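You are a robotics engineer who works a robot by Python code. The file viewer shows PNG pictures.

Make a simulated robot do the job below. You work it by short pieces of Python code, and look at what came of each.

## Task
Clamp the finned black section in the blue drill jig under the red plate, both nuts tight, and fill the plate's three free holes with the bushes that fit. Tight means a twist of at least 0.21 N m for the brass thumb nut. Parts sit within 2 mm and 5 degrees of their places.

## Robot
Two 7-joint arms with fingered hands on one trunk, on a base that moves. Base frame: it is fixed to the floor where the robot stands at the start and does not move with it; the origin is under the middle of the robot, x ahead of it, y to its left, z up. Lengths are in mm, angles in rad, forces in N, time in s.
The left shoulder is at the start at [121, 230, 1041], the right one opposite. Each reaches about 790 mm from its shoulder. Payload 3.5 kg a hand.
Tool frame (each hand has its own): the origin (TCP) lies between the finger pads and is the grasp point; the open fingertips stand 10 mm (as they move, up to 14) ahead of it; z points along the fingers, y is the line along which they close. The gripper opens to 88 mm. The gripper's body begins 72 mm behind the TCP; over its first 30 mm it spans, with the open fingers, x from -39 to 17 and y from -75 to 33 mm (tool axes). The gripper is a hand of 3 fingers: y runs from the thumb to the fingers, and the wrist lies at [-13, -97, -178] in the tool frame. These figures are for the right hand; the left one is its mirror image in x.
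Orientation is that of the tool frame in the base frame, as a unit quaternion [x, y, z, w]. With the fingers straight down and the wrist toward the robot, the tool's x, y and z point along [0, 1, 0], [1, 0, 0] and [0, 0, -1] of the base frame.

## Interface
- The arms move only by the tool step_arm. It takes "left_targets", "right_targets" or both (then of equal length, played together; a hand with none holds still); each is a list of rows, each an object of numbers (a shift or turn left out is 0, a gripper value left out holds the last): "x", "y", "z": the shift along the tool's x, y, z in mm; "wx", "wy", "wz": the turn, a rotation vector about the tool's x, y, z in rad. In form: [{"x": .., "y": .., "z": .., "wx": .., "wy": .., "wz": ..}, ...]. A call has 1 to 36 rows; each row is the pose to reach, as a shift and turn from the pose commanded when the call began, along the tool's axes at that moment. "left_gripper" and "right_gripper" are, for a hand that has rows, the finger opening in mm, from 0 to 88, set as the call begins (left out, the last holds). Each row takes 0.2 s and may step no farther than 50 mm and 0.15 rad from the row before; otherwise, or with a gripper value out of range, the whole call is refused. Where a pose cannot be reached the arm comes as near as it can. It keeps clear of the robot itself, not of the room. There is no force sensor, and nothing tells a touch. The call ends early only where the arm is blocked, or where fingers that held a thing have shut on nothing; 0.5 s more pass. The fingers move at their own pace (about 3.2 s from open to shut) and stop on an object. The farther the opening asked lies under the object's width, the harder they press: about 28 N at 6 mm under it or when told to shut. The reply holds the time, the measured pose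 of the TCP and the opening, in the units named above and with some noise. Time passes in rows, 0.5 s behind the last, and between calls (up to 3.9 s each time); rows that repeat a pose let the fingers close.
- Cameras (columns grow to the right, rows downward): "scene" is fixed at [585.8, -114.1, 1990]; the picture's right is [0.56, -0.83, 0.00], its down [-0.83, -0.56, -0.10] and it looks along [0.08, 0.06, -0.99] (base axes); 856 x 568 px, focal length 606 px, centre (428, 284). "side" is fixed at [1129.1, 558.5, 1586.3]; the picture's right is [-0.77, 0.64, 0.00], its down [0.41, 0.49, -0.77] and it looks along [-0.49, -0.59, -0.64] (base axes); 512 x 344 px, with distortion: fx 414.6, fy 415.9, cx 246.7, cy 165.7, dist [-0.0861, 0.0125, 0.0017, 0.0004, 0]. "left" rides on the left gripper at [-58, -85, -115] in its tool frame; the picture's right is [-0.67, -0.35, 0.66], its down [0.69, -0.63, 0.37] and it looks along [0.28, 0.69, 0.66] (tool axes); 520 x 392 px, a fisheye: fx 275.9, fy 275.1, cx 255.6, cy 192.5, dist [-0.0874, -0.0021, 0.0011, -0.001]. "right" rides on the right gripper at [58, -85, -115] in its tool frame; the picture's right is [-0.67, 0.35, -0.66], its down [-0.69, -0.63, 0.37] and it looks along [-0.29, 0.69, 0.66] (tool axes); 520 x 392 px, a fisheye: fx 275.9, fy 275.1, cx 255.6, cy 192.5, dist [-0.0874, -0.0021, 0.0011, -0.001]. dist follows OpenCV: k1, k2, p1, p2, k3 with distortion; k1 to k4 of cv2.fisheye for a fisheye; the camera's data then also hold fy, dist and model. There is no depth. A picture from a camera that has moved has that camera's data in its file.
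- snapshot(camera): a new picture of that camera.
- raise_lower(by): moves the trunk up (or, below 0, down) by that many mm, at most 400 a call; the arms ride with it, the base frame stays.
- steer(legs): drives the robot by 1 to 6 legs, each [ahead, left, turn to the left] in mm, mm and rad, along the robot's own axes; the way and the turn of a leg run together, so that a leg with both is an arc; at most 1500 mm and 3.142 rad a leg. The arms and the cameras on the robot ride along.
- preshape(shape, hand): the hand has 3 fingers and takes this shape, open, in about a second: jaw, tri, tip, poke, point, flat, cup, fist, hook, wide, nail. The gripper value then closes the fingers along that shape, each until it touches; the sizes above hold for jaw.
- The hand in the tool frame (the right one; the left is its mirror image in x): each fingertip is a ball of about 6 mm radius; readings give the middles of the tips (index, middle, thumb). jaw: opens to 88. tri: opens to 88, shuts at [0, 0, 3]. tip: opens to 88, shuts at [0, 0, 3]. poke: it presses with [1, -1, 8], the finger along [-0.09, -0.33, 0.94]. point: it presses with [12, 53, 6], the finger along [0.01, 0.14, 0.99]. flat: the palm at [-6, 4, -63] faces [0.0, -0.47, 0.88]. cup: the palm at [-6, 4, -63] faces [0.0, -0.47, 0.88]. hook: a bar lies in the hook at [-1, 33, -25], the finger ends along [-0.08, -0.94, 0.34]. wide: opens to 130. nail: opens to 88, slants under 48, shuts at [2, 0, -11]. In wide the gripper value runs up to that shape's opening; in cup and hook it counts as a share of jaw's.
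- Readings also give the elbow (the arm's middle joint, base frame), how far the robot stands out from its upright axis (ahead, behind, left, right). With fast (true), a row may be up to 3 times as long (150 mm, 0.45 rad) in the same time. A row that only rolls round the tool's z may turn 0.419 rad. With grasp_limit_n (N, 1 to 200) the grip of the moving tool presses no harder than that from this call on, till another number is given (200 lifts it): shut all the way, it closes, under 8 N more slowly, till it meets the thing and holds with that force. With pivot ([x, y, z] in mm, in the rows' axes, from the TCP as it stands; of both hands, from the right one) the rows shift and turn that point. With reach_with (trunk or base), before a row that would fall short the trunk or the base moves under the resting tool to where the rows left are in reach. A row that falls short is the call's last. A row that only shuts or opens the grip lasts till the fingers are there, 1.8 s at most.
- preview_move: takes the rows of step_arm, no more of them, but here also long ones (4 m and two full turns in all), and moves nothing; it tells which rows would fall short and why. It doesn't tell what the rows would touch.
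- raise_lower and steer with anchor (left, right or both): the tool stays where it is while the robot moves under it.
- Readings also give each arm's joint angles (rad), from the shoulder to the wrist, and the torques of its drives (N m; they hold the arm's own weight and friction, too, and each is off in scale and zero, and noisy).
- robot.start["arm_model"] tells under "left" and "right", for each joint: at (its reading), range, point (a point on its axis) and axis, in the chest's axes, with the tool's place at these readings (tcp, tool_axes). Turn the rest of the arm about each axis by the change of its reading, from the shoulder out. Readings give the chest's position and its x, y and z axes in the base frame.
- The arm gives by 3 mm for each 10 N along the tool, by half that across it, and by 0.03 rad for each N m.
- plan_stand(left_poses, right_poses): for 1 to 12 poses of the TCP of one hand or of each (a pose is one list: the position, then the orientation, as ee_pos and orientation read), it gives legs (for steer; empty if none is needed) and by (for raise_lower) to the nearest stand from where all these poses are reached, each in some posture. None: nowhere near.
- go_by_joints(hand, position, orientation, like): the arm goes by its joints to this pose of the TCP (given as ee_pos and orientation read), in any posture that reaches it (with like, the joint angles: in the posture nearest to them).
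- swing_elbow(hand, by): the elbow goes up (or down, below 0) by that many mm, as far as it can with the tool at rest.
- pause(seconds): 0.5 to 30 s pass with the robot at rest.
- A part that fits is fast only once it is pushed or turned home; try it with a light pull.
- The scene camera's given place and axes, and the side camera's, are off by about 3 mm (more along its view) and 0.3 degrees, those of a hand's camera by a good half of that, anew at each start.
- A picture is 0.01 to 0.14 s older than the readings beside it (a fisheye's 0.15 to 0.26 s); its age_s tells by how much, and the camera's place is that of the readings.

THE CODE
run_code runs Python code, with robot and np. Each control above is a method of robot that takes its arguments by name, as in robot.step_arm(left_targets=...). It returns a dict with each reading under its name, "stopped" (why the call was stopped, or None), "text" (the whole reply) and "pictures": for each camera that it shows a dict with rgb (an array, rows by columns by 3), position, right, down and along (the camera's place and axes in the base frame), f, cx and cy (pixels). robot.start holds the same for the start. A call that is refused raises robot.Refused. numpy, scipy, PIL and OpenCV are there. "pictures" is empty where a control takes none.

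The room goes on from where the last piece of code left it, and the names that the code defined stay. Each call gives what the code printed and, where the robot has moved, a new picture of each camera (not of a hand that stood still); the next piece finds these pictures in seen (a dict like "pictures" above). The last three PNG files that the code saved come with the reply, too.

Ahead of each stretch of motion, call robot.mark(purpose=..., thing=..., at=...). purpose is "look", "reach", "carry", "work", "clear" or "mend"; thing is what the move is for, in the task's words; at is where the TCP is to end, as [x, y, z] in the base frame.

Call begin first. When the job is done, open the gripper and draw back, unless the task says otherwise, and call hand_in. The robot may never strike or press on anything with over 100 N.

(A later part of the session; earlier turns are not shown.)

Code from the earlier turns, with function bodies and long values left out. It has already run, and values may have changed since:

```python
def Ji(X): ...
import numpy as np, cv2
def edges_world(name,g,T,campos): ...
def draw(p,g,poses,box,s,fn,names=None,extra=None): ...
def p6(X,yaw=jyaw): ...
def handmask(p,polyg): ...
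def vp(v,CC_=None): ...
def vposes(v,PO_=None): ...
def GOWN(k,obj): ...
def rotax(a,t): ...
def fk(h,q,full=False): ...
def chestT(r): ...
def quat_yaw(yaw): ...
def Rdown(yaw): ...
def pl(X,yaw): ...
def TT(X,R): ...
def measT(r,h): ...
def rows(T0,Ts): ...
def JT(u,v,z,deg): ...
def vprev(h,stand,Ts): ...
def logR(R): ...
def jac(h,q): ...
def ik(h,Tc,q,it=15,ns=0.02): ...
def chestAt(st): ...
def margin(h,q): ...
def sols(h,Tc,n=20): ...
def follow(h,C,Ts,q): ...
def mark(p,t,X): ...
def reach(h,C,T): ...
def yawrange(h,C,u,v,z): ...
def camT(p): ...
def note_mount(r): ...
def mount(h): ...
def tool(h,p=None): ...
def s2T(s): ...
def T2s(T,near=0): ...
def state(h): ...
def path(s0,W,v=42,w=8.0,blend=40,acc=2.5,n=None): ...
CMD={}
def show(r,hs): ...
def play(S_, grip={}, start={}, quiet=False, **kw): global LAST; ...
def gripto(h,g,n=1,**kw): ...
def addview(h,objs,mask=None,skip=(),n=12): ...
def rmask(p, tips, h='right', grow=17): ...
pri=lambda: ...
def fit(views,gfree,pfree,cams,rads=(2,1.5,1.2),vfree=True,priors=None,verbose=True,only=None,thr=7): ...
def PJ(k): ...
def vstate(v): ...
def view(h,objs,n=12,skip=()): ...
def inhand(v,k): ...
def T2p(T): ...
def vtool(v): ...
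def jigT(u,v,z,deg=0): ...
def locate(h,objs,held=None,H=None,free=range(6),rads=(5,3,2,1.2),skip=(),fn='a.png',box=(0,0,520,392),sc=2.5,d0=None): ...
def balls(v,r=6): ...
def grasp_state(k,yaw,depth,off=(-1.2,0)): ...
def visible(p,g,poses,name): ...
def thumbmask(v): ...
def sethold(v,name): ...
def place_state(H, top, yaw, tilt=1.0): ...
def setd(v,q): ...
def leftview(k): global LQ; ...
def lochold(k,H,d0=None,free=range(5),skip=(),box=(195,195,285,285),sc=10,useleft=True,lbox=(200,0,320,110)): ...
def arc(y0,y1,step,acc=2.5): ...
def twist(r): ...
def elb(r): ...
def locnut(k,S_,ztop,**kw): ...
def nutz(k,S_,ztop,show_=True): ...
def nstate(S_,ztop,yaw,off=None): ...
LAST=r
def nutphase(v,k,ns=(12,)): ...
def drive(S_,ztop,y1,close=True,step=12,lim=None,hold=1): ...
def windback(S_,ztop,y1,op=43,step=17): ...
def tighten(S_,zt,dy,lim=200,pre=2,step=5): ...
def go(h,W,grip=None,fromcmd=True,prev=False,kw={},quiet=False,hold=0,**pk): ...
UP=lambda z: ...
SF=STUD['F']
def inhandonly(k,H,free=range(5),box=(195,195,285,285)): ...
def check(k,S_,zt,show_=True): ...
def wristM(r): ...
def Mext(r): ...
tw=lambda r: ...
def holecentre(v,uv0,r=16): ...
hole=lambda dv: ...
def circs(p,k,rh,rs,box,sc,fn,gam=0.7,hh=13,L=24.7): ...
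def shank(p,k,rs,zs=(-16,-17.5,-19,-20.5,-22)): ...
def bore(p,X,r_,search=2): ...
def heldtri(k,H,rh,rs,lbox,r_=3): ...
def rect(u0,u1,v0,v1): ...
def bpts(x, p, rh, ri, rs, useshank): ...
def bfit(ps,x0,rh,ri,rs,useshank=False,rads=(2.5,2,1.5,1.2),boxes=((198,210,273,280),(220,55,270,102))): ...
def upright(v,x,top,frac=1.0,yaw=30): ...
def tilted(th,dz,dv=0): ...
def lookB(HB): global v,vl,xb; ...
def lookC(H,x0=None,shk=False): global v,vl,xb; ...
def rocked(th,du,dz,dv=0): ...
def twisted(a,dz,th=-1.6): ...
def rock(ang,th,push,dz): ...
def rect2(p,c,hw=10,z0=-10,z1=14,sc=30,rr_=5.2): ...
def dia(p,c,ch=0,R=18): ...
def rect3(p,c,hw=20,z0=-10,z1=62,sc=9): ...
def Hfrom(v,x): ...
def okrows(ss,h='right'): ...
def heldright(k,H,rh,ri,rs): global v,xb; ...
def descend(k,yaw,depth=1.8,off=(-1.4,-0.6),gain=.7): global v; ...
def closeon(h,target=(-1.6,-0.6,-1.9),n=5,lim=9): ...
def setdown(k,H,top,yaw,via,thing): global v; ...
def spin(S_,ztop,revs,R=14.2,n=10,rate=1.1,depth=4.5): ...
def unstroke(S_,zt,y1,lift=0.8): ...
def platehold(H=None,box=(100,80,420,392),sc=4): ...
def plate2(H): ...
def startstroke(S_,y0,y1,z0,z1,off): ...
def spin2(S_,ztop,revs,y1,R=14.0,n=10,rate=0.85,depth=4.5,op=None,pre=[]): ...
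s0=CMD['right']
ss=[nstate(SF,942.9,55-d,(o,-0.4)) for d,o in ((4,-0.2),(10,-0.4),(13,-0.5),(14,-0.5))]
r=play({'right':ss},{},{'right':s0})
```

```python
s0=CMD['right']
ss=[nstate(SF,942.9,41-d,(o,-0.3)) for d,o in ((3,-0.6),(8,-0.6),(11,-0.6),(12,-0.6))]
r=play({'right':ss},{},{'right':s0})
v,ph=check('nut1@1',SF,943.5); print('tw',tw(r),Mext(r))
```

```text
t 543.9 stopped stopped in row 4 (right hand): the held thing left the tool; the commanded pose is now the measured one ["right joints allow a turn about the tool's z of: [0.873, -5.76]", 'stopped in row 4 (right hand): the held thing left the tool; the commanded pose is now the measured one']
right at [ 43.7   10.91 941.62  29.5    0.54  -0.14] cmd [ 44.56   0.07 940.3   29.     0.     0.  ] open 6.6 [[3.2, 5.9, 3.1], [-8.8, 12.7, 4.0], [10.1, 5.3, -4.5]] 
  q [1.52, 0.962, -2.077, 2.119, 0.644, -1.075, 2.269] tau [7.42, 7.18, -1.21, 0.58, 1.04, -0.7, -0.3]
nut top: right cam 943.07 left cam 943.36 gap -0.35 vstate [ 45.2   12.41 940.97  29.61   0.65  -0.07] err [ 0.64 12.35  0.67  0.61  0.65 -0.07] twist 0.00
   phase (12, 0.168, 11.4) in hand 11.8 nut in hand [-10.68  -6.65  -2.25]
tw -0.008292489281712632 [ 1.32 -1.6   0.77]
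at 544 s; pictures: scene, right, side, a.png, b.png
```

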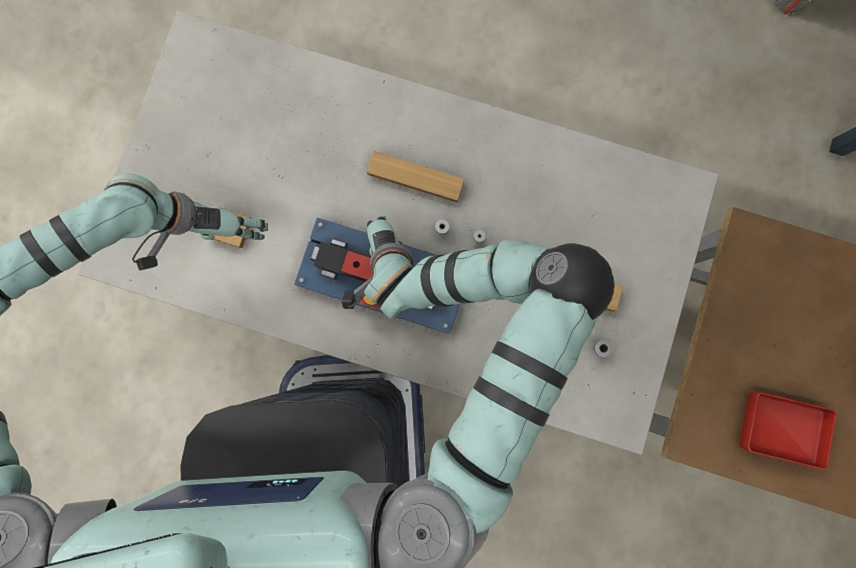

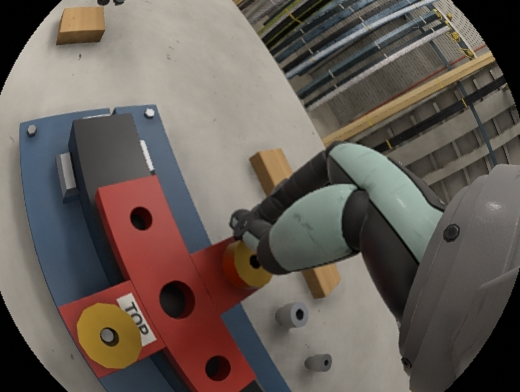

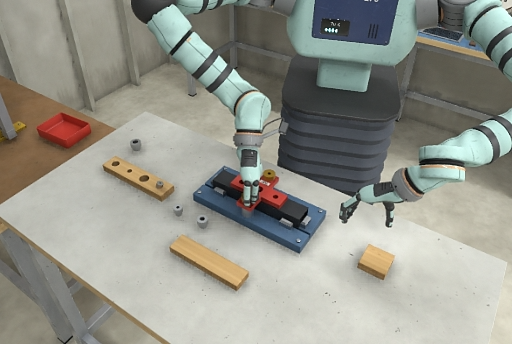

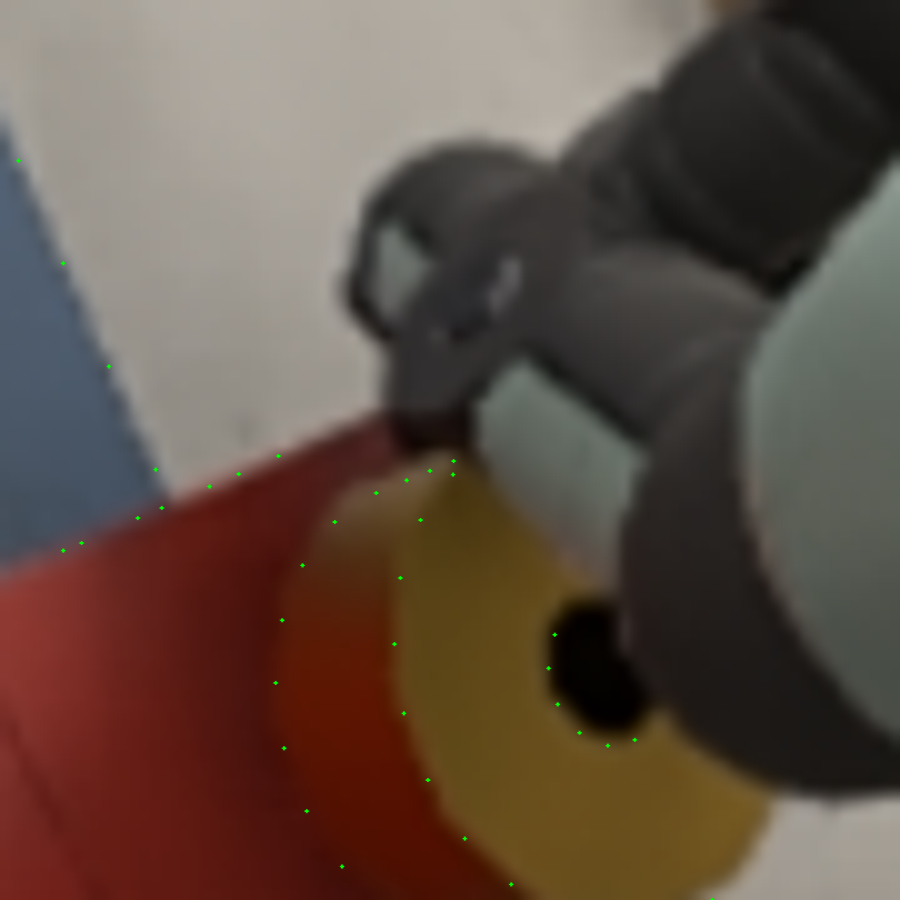

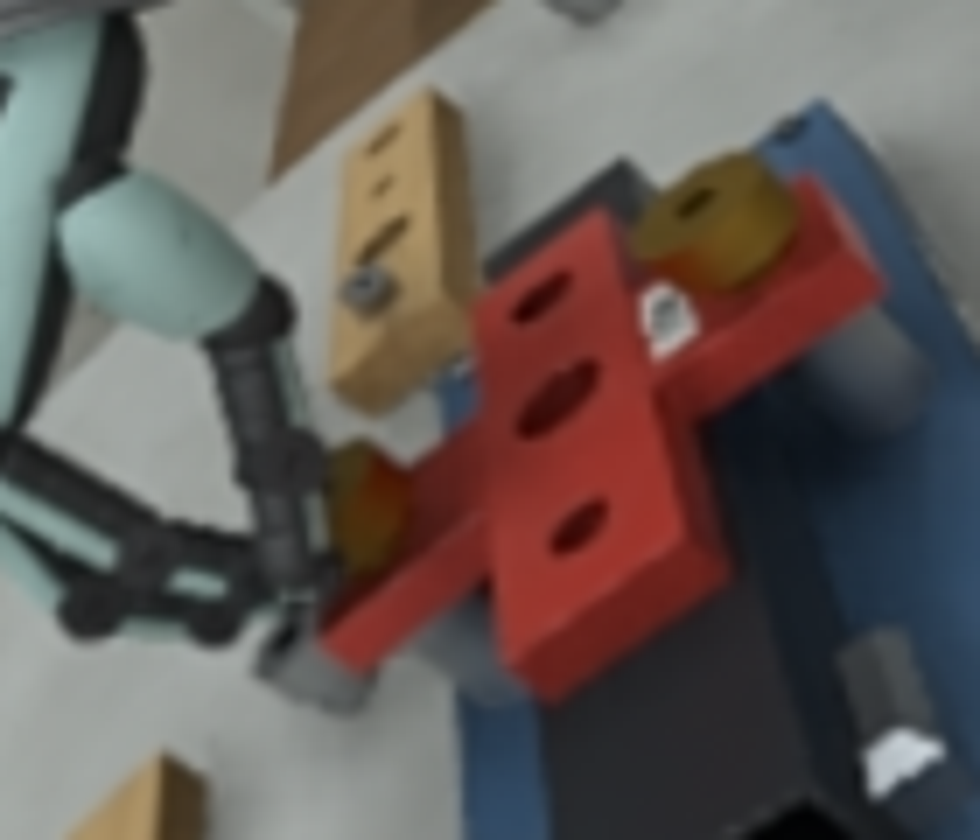

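```python
CMD['right']=(vstate(v)+state('right'))/2; s0=CMD['right']; Y=68.3
mark('mend','brass thumb nut',Ji(nstate(SF,942.6,Y)[:3]))
ey=np.array([np.cos(np.radians(s0[3])),np.sin(np.radians(s0[3]))])
a=s0.copy(); a[:2]+=2*ey; b=a+UP(17); s1=nstate(SF,943.4+15,Y-2,(-0.8,-0.6))
ss=[a+UP(1.5),a+UP(7),a+UP(14)]+[b+(s1-b)*x for x in (0.1,0.28,0.46,0.64,0.82,0.95,1)]
r=play({'right':ss},{'right':40},{'right':s0})
v,ph=check('nut1@1',SF,943.4,False)
CMD['right']=np.r_[(vstate(v)[:3]*.6+state('right')[:3]*.4),state('right')[3],state('right')[4:]-[0.1,0.15]]; s0=CMD['right']
a=nstate(SF,942.6,Y,(-0.8,-0.6))
ss=[s0+(a-s0)*np.array([.8,.8,.2,1,1,1]),s0+(a-s0)*np.array([1,1,.6,1,1,1]),s0+(a-s0)*np.array([1,1,.9,1,1,1]),a]
r=play({'right':ss},{},{'right':s0})
v,ph=check('nut1@1',SF,943.4); print('tw',tw(r),Mext(r))
```

```text
t 546.5 stopped None ["right joints allow a turn about the tool's z of: [1.396, -5.236]"]
right at [ 43.59  -4.89 955.91  66.19   0.28  -0.06] cmd [ 44.1    0.27 955.8   66.3    0.     0.  ] open 40.6 [[5.2, 25.5, 4.4], [-8.5, 25.2, 2.9], [-1.2, -26.8, 1.6]] 
  q [1.634, 1.086, -2.231, 2.039, 0.283, -0.354, 1.655] tau [10.34, 2.84, 4.04, -0.26, -0.04, 0.01, 0.07]
nut top: right cam 943.51 left cam 943.37 gap 0.09 vstate [ 44.49  -4.79 954.85  65.93   0.45  -0.19] err [ 0.39 -5.06 -0.95 -0.37  0.45 -0.19] twist 0.05
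   phase (12, 0.167, 12.5) in hand 6.6 nut in hand [ 1.92  3.96 11.37]
t 547.5 stopped None ["right joints allow a turn about the tool's z of: [1.571, -5.061]"]
right at [ 45.03  -0.5  941.16  68.09   0.13   0.49] cmd [ 44.07   0.25 940.    68.3    0.     0.  ] open 40.6 [[5.2, 25.5, 4.4], [-8.5, 25.2, 2.9], [-1.2, -26.8, 1.6]] 
  q [1.593, 1.051, -2.215, 1.99, 0.26, -0.318, 1.63] tau [10.56, 3.86, 4.26, -0.47, -0.16, 0.16, 0.01]
nut top: right cam 943.75 left cam 943.38 gap 0.34 vstate [ 43.97  -0.07 940.65  68.07   0.16   0.4 ] err [-0.11 -0.32  0.65 -0.23  0.16  0.4 ] twist -0.07
   phase (12, 0.207, 9.5) in hand 1.4 nut in hand [-0.38 -0.12 -3.1 ]
tw -0.07479318380865195 [-0.07  0.09 -0.12]
at 548 s; pictures: scene, right, side, a.png, b.png
```

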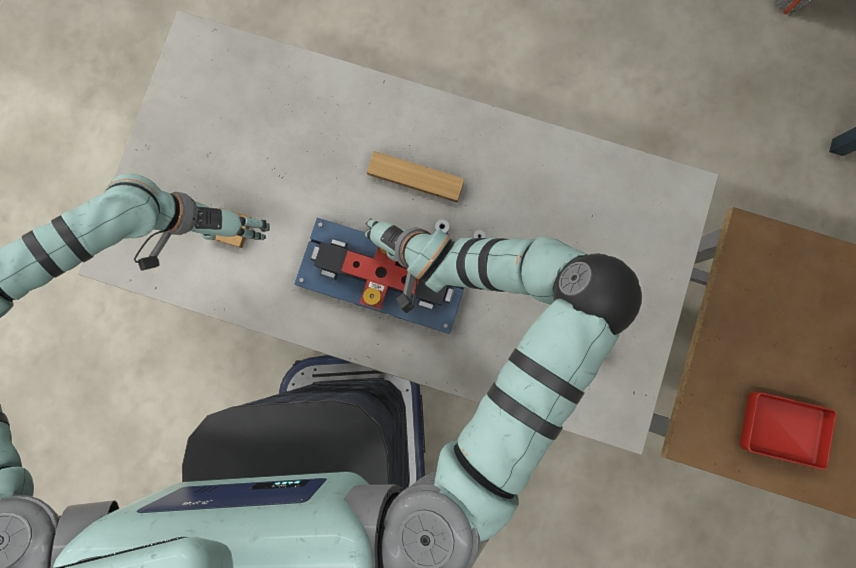

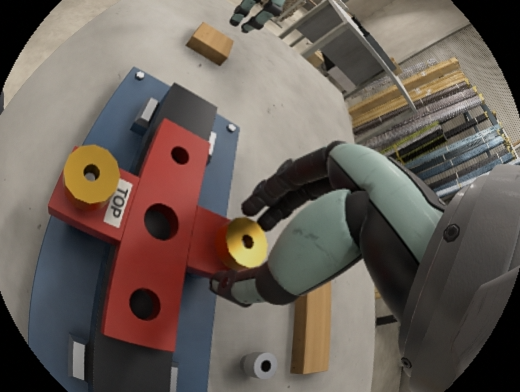

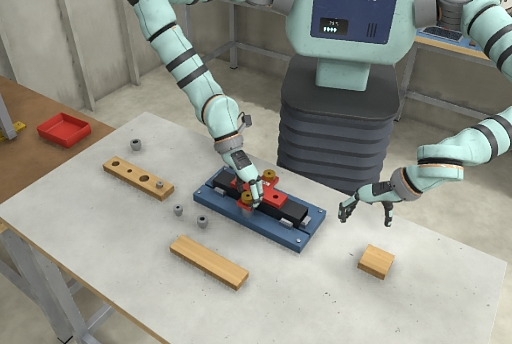

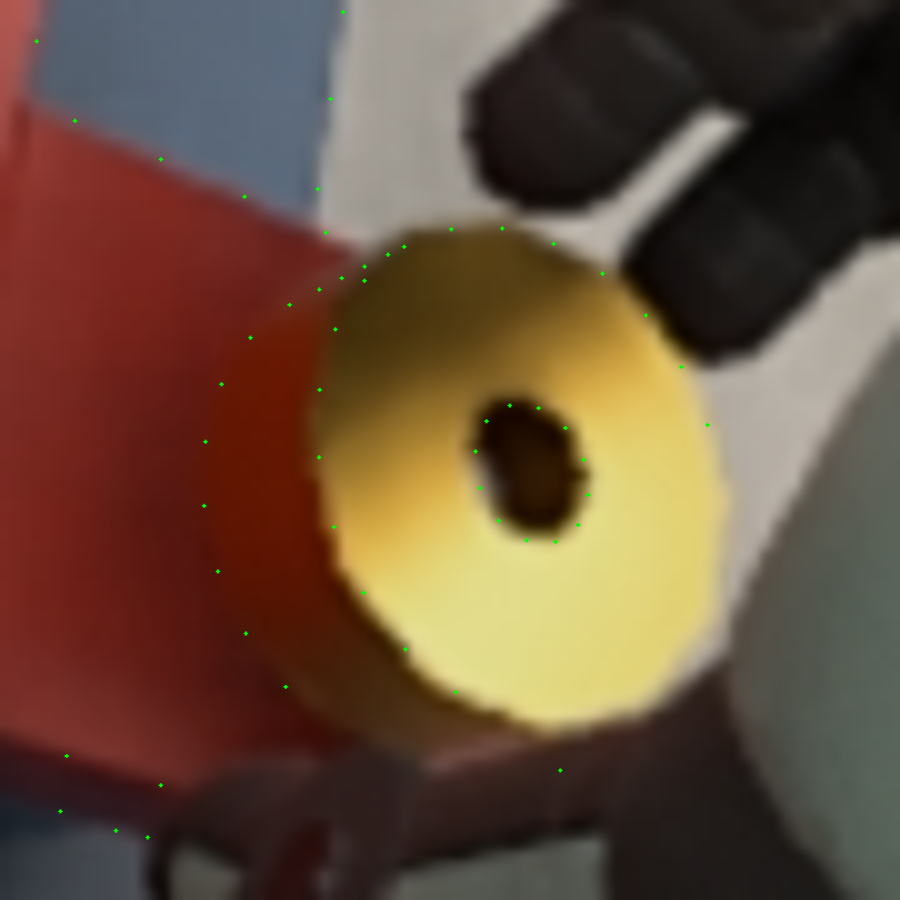

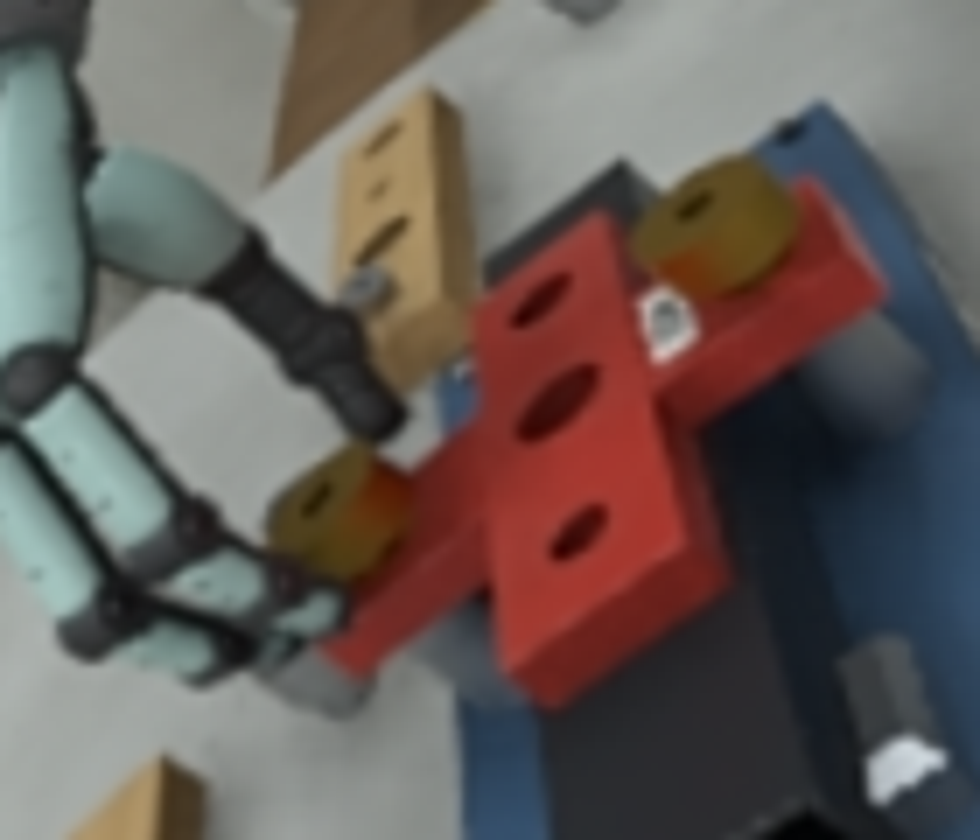

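```python
s0=CMD['right']; mark('work','brass thumb nut',Ji(nstate(SF,942.4,30)[:3]))
a=nstate(SF,942.1,Y,(-1.2,-0.6))
ss=[a]*3+[nstate(SF,942.1,Y-d,(o,-0.6)) for d,o in ((3,-1.2),(8,-1.1),(13,-1.0),(15,-0.9))]
r=play({'right':ss},{'right':0},{'right':s0},grasp_limit_n=14)
v,ph=check('nut1@1',SF,943.5); print('tw',tw(r),Mext(r))
```

```text
t 550.3 stopped None ["right joints allow a turn about the tool's z of: [1.222, -5.411]"]
right at [ 42.21   2.63 939.12  53.6   -0.28   0.45] cmd [ 44.23   0.42 939.5   53.3    0.     0.  ] open 20.1 [[5.6, 14.0, 3.1], [-9.1, 16.8, 3.7], [-3.0, -17.7, 1.8]] 
  q [1.562, 1.038, -2.164, 2.059, 0.4, -0.609, 1.847] tau [10.91, 6.22, 2.2, -2.38, -0.02, -1.03, -0.02]
nut top: right cam 943.49 left cam 943.21 gap 0.07 vstate [ 42.43   2.19 938.96  55.3    0.18   0.32] err [-1.8   1.77 -0.54  2.    0.18  0.32] twist 0.16
   phase (12, 0.309, 12.0) in hand 16.7 nut in hand [-2.98 -0.75 -4.54]
tw 0.15392096934513208 [ 0.29 -1.06  0.71]
at 550 s; pictures: scene, right, side, a.png, b.png
```

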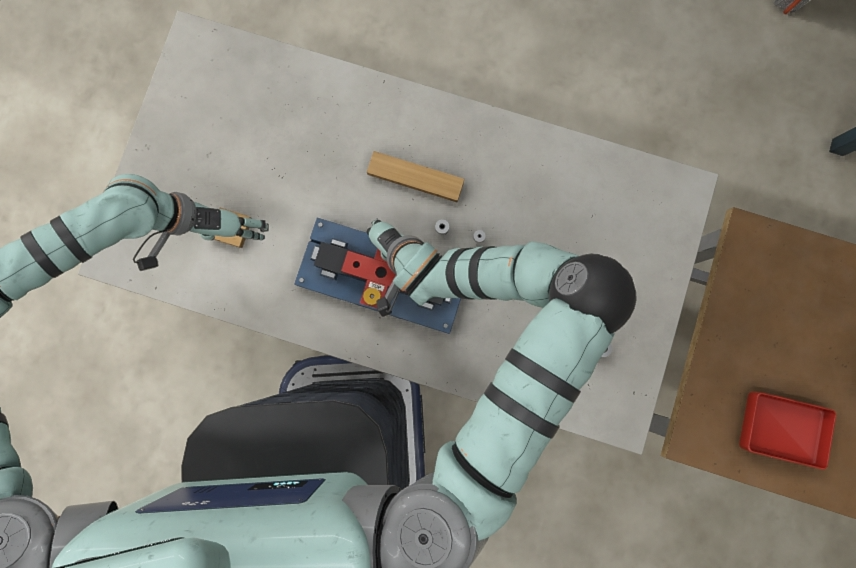

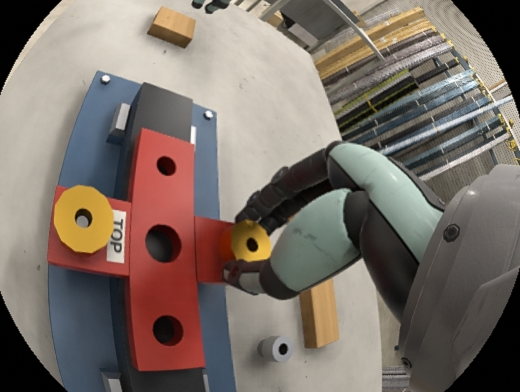

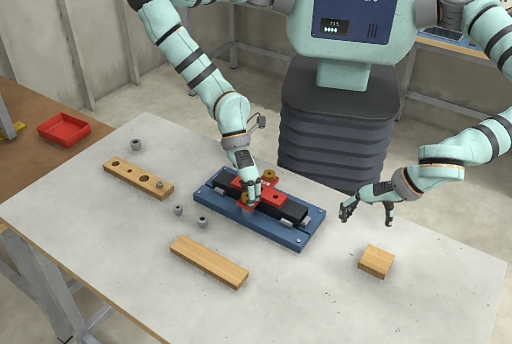

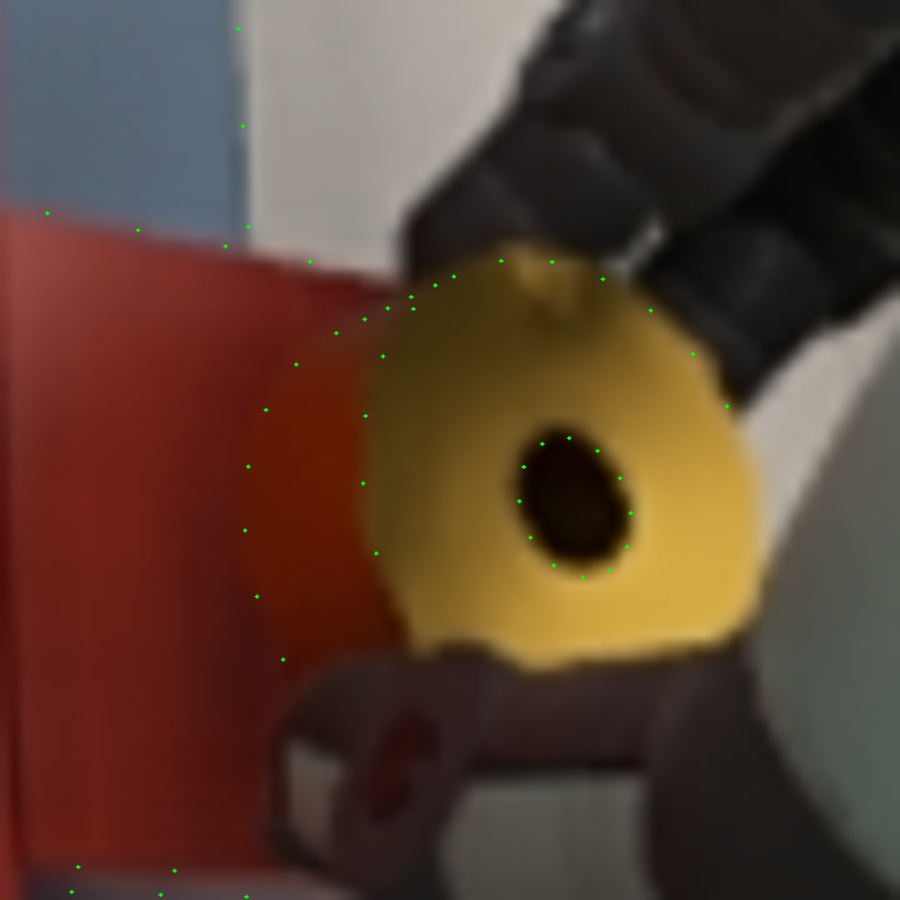

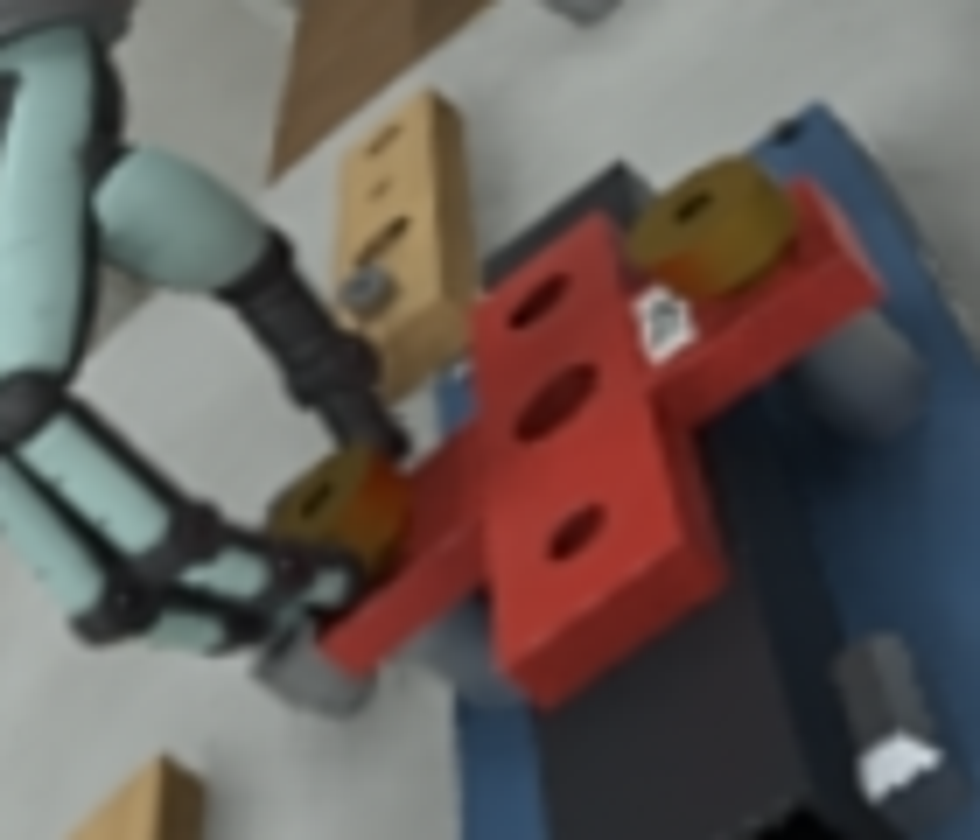

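```python
def theta(v,k,ph):
    h=inhand(v,k)[:3,3]; t=np.array(LAST['right_fingertips'][2]); al=np.degrees(np.arctan2(t[0]-h[0],h[1]-t[1])); print('thumb angle %.1f, place on facet %.1f'%(al,(-al-ph)%30))
s0=CMD['right']; y0=s0[3]
ss=[nstate(SF,942.5,y0-d,(o,-0.6)) for d,o in ((1,-0.8),(4,-0.7),(10,-0.5),(14,-0.4))]
r=play({'right':ss},{'right':0},{'right':s0},grasp_limit_n=200)
v,ph=check('nut1@1',SF,943.5); print('tw',tw(r),Mext(r)); theta(v,'nut1@1',ph)
```

```text
t 551.5 stopped None ["right joints allow a turn about the tool's z of: [1.047, -5.585]"]
right at [ 40.98   6.16 938.82  40.52   0.01   0.69] cmd [ 44.8    0.09 939.9   39.3    0.     0.  ] open 17.1 [[3.0, 12.7, 3.1], [-9.0, 16.6, 4.0], [-4.1, -18.2, 2.0]] 
  q [1.511, 1.025, -2.089, 2.103, 0.538, -0.864, 2.039] tau [10.38, 12.06, 0.12, -5.33, 0.15, -2.7, -0.18]
nut top: right cam 943.35 left cam 943.25 gap -0.06 vstate [ 40.82   5.55 939.43  40.83  -0.15   0.31] err [-3.98  5.47 -0.47  1.53 -0.15  0.31] twist 0.30
   phase (12, 0.23, 6.7) in hand 25.9 nut in hand [-6.66 -0.8  -3.93]
tw 0.291639005762208 [ 0.03 -2.77  1.8 ]
thumb angle 10.1, place on facet 24.1
at 551 s; pictures: scene, right, side, a.png, b.png
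```

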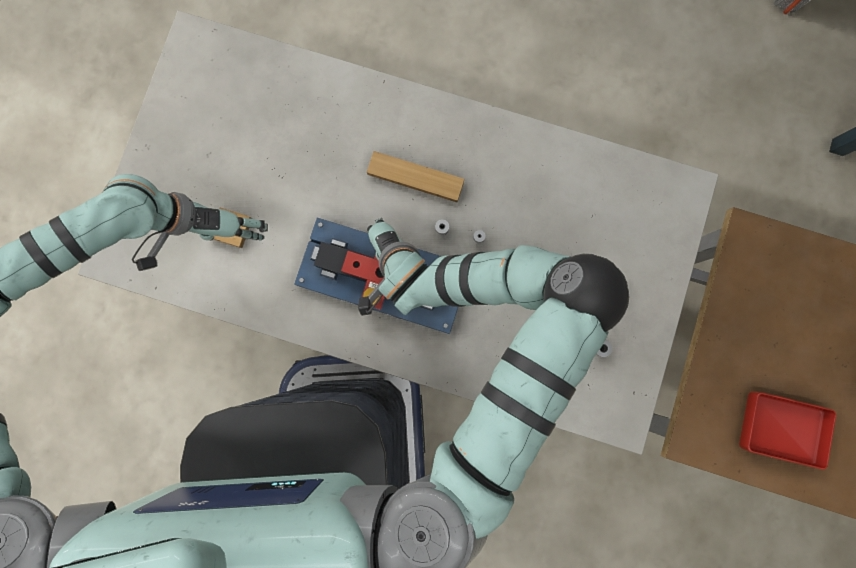

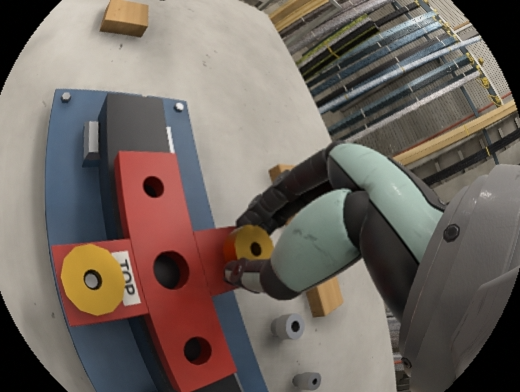

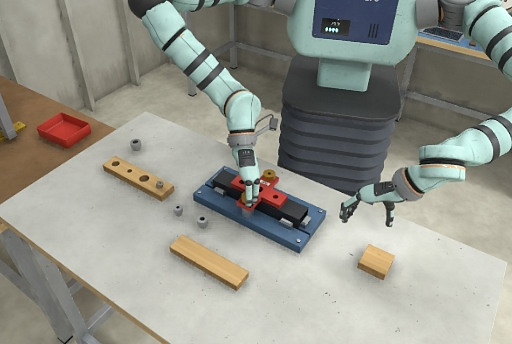

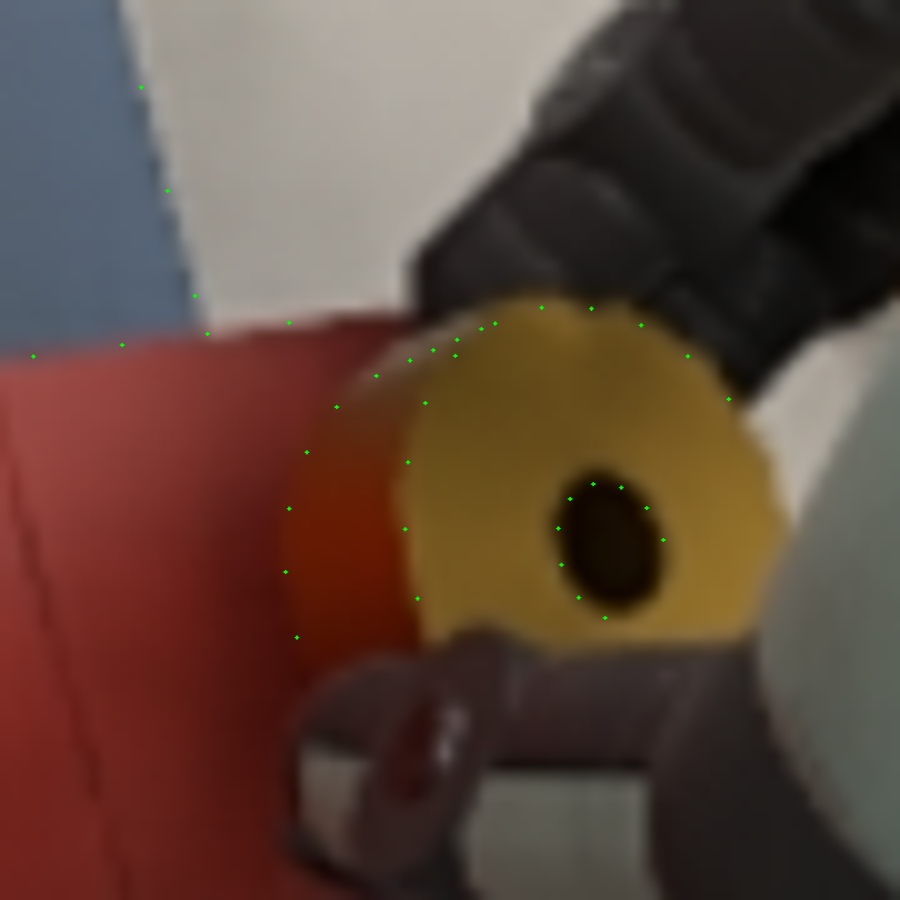

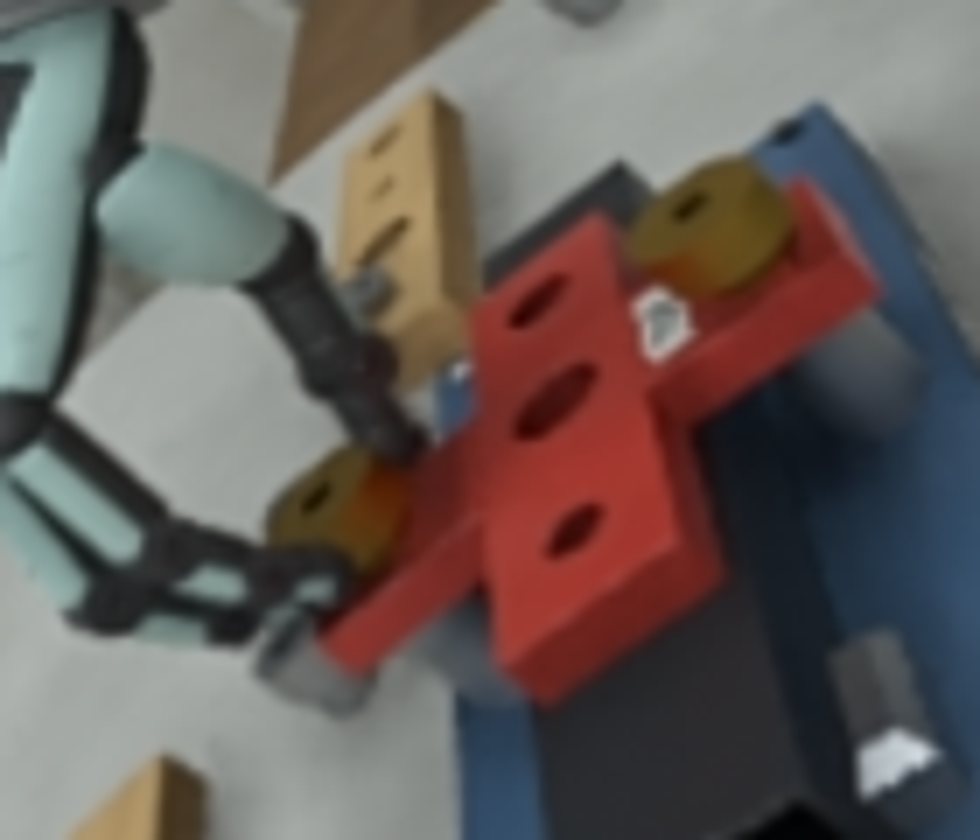

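```python
s0=CMD['right']; Y=62.0; ZT=942.3
ss=[nstate(SF,ZT,y,(o,-.6)) for y,o in ((40,-3.5),(41,-4),(43,-3),(48,-1.2),(55,0),(60,0.3),(Y,0.3),(Y,0.3))]
r=play({'right':ss},{'right':38},{'right':s0})
v,ph=check('nut1@1',SF,943.5,False); h=inhand(v,'nut1@1')[:3,3]
c=float(np.clip(0.3-0.4*(h[0]-0.3),-0.5,1.3)); print('aim',c); s0=CMD['right']
ss=[nstate(SF,ZT,Y,(c,-0.7))]*3+[nstate(SF,ZT,Y-d,(c,-0.6)) for d in (3,8,12,13)]
r=play({'right':ss},{'right':0},{'right':s0},grasp_limit_n=14)
v,ph=check('nut1@1',SF,943.5); print('tw',tw(r),Mext(r)); theta(v,'nut1@1',ph)
```

```text
t 553.2 stopped None ["right joints allow a turn about the tool's z of: [1.396, -5.236]"]
right at [ 44.68  -1.01 940.04  62.    -0.22   0.27] cmd [ 45.14  -0.21 939.7   62.     0.     0.  ] open 38.1 [[4.4, 24.9, 3.5], [-9.9, 25.0, 3.3], [-1.1, -26.4, 1.9]] 
  q [1.583, 1.054, -2.194, 2.021, 0.321, -0.44, 1.712] tau [11.05, 3.05, 3.82, -0.34, -0.07, 0.11, 0.02]
nut top: right cam 943.64 left cam 943.40 gap 0.22 vstate [ 45.39  -0.39 938.93  60.07   0.03   0.23] err [ 0.25 -0.18 -0.77 -1.93  0.03  0.23] twist -0.02
   phase (12, 0.191, 9.6) in hand 9.5 nut in hand [ 0.96 -0.42 -4.71]
aim 0.180251824960369
t 555.8 stopped None ["right joints allow a turn about the tool's z of: [1.222, -5.411]"]
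right at [ 43.58  -1.51 938.67  49.49   0.03   0.52] cmd [ 45.12  -0.27 939.7   49.     0.     0.  ] open 20.1 [[7.2, 16.4, 4.0], [-9.9, 15.5, 3.4], [-2.0, -17.9, 1.8]] 
  q [1.529, 1.054, -2.121, 2.077, 0.445, -0.686, 1.881] tau [11.16, 5.86, 3.69, -0.93, -0.19, -0.49, 0.03]
nut top: right cam 943.43 left cam 943.25 gap 0.01 vstate [ 44.23   0.91 939.01  50.13   0.24   0.25] err [-0.89  1.18 -0.69  1.13  0.24  0.25] twist 0.08
   phase (12, 0.255, 11.4) in hand 21.3 nut in hand [-0.86 -0.67 -4.43]
tw 0.06780776654367315 [-0.03 -0.46  0.32]
thumb angle -2.6, place on facet 11.4
at 556 s; pictures: scene, right, side, a.png, b.png
```

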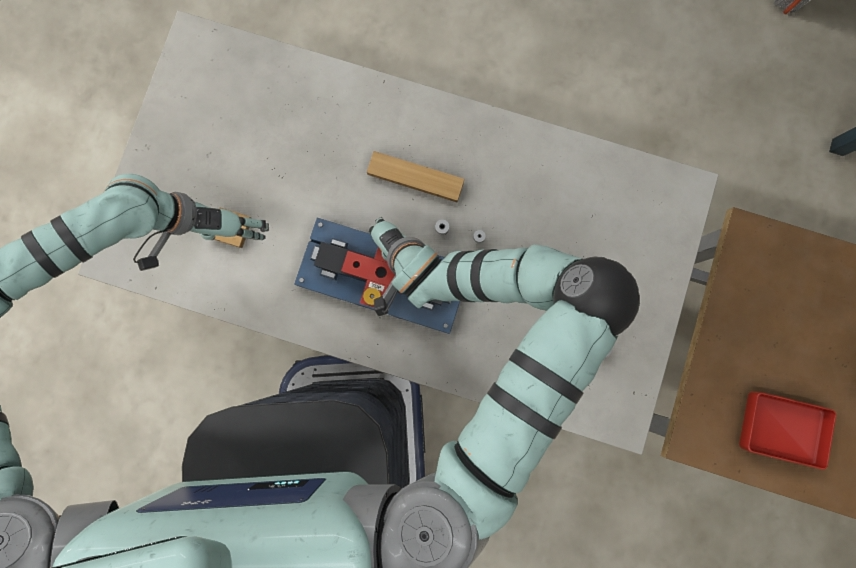

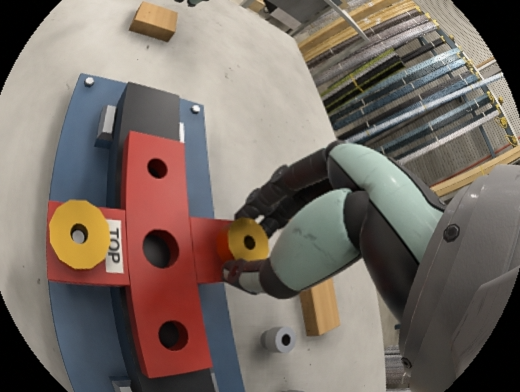

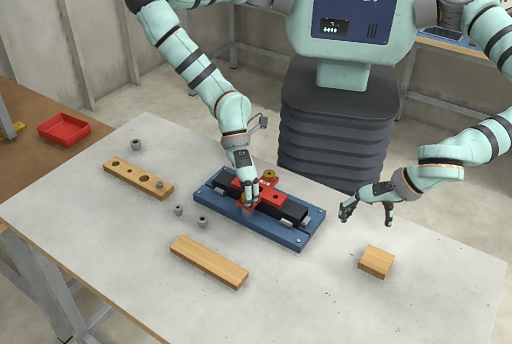

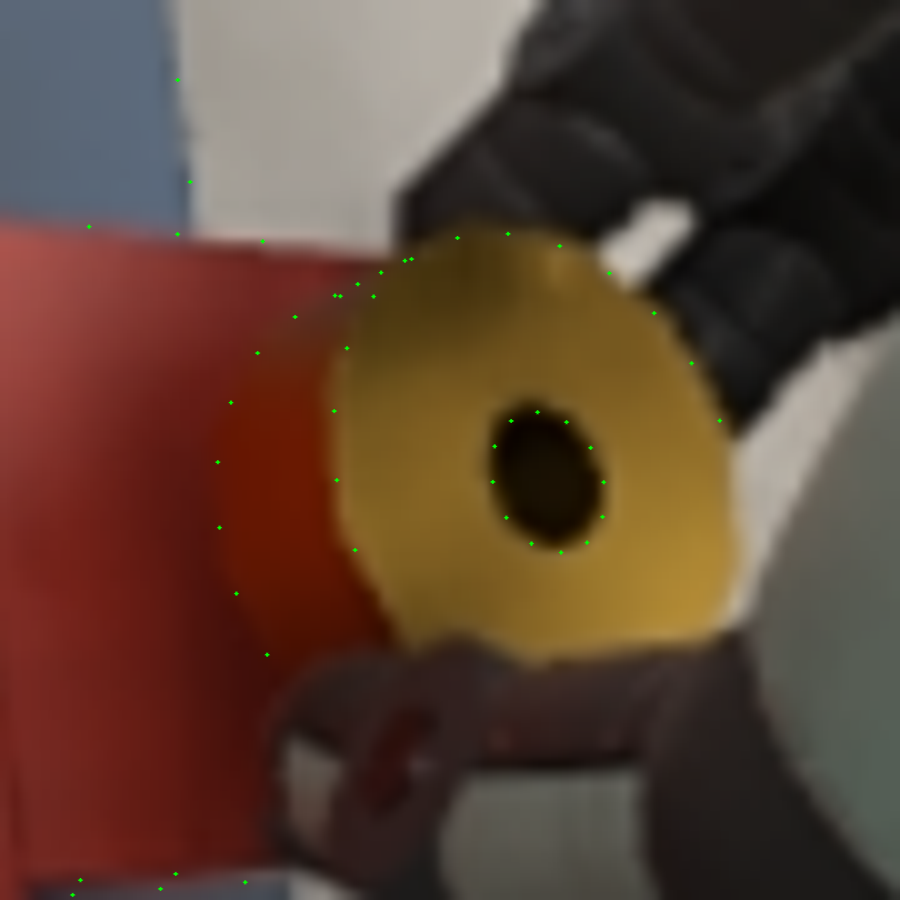

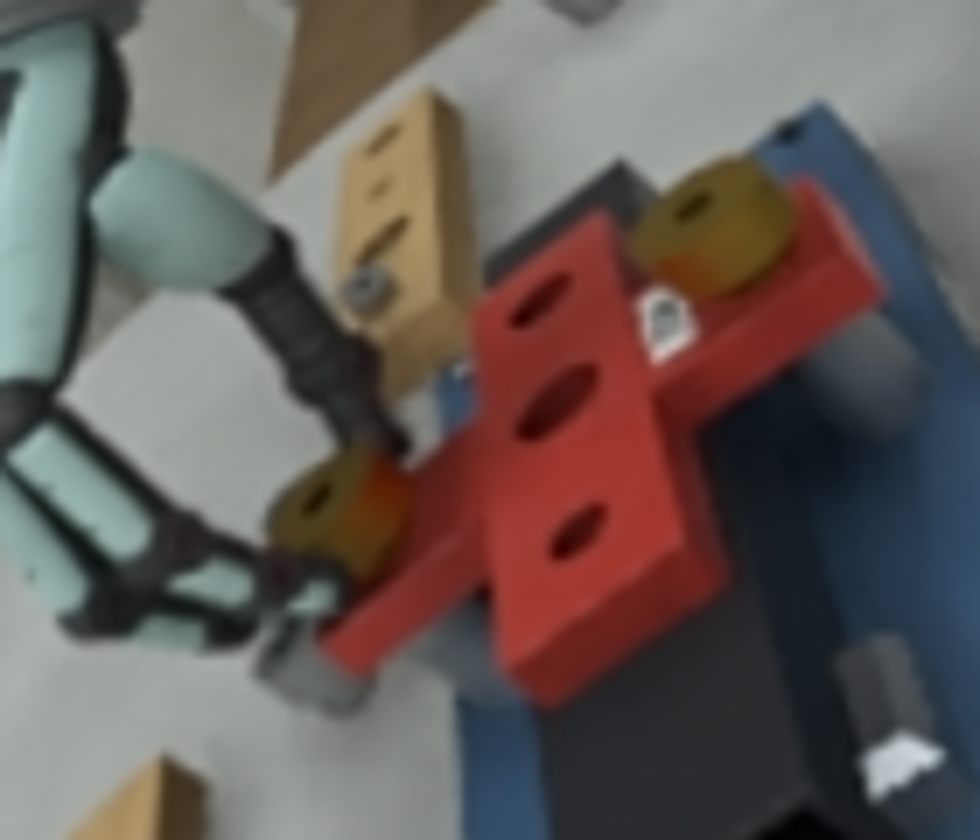

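```python
s0=CMD['right']; y0=s0[3]
ss=[nstate(SF,942.7,y0-d,(o,-0.6)) for d,o in ((0.5,0.3),(2.5,0.5),(7,0.7),(12,0.9),(15,1.0))]
r=play({'right':ss},{'right':0},{'right':s0},grasp_limit_n=200)
v,ph=check('nut1@1',SF,943.5); print('tw',tw(r),Mext(r)); theta(v,'nut1@1',ph)
```

```text
t 557.2 stopped None ["right joints allow a turn about the tool's z of: [0.873, -5.76]"]
right at [ 45.63  -2.26 938.91  33.86   0.17   0.19] cmd [ 45.65  -1.1  940.1   34.     0.     0.  ] open 17.0 [[3.6, 15.4, 4.2], [-9.5, 12.8, 1.4], [-3.5, -15.6, 2.1]] 
  q [1.496, 1.019, -2.066, 2.122, 0.595, -0.988, 2.142] tau [10.17, 3.18, 4.84, 1.7, -0.2, 0.39, 0.25]
nut top: right cam 943.47 left cam 943.27 gap 0.05 vstate [ 46.52  -1.9  939.25  34.71   0.2    0.16] err [ 0.87 -0.81 -0.85  0.71  0.2   0.16] twist 0.16
   phase (12, 0.217, 8.7) in hand 4.0 nut in hand [ 2.55 -0.66 -4.21]
tw 0.1482196504342922 [ 0.04  0.5  -0.13]
thumb angle -21.1, place on facet 17.1
at 557 s; pictures: scene, right, side, a.png, b.png
```

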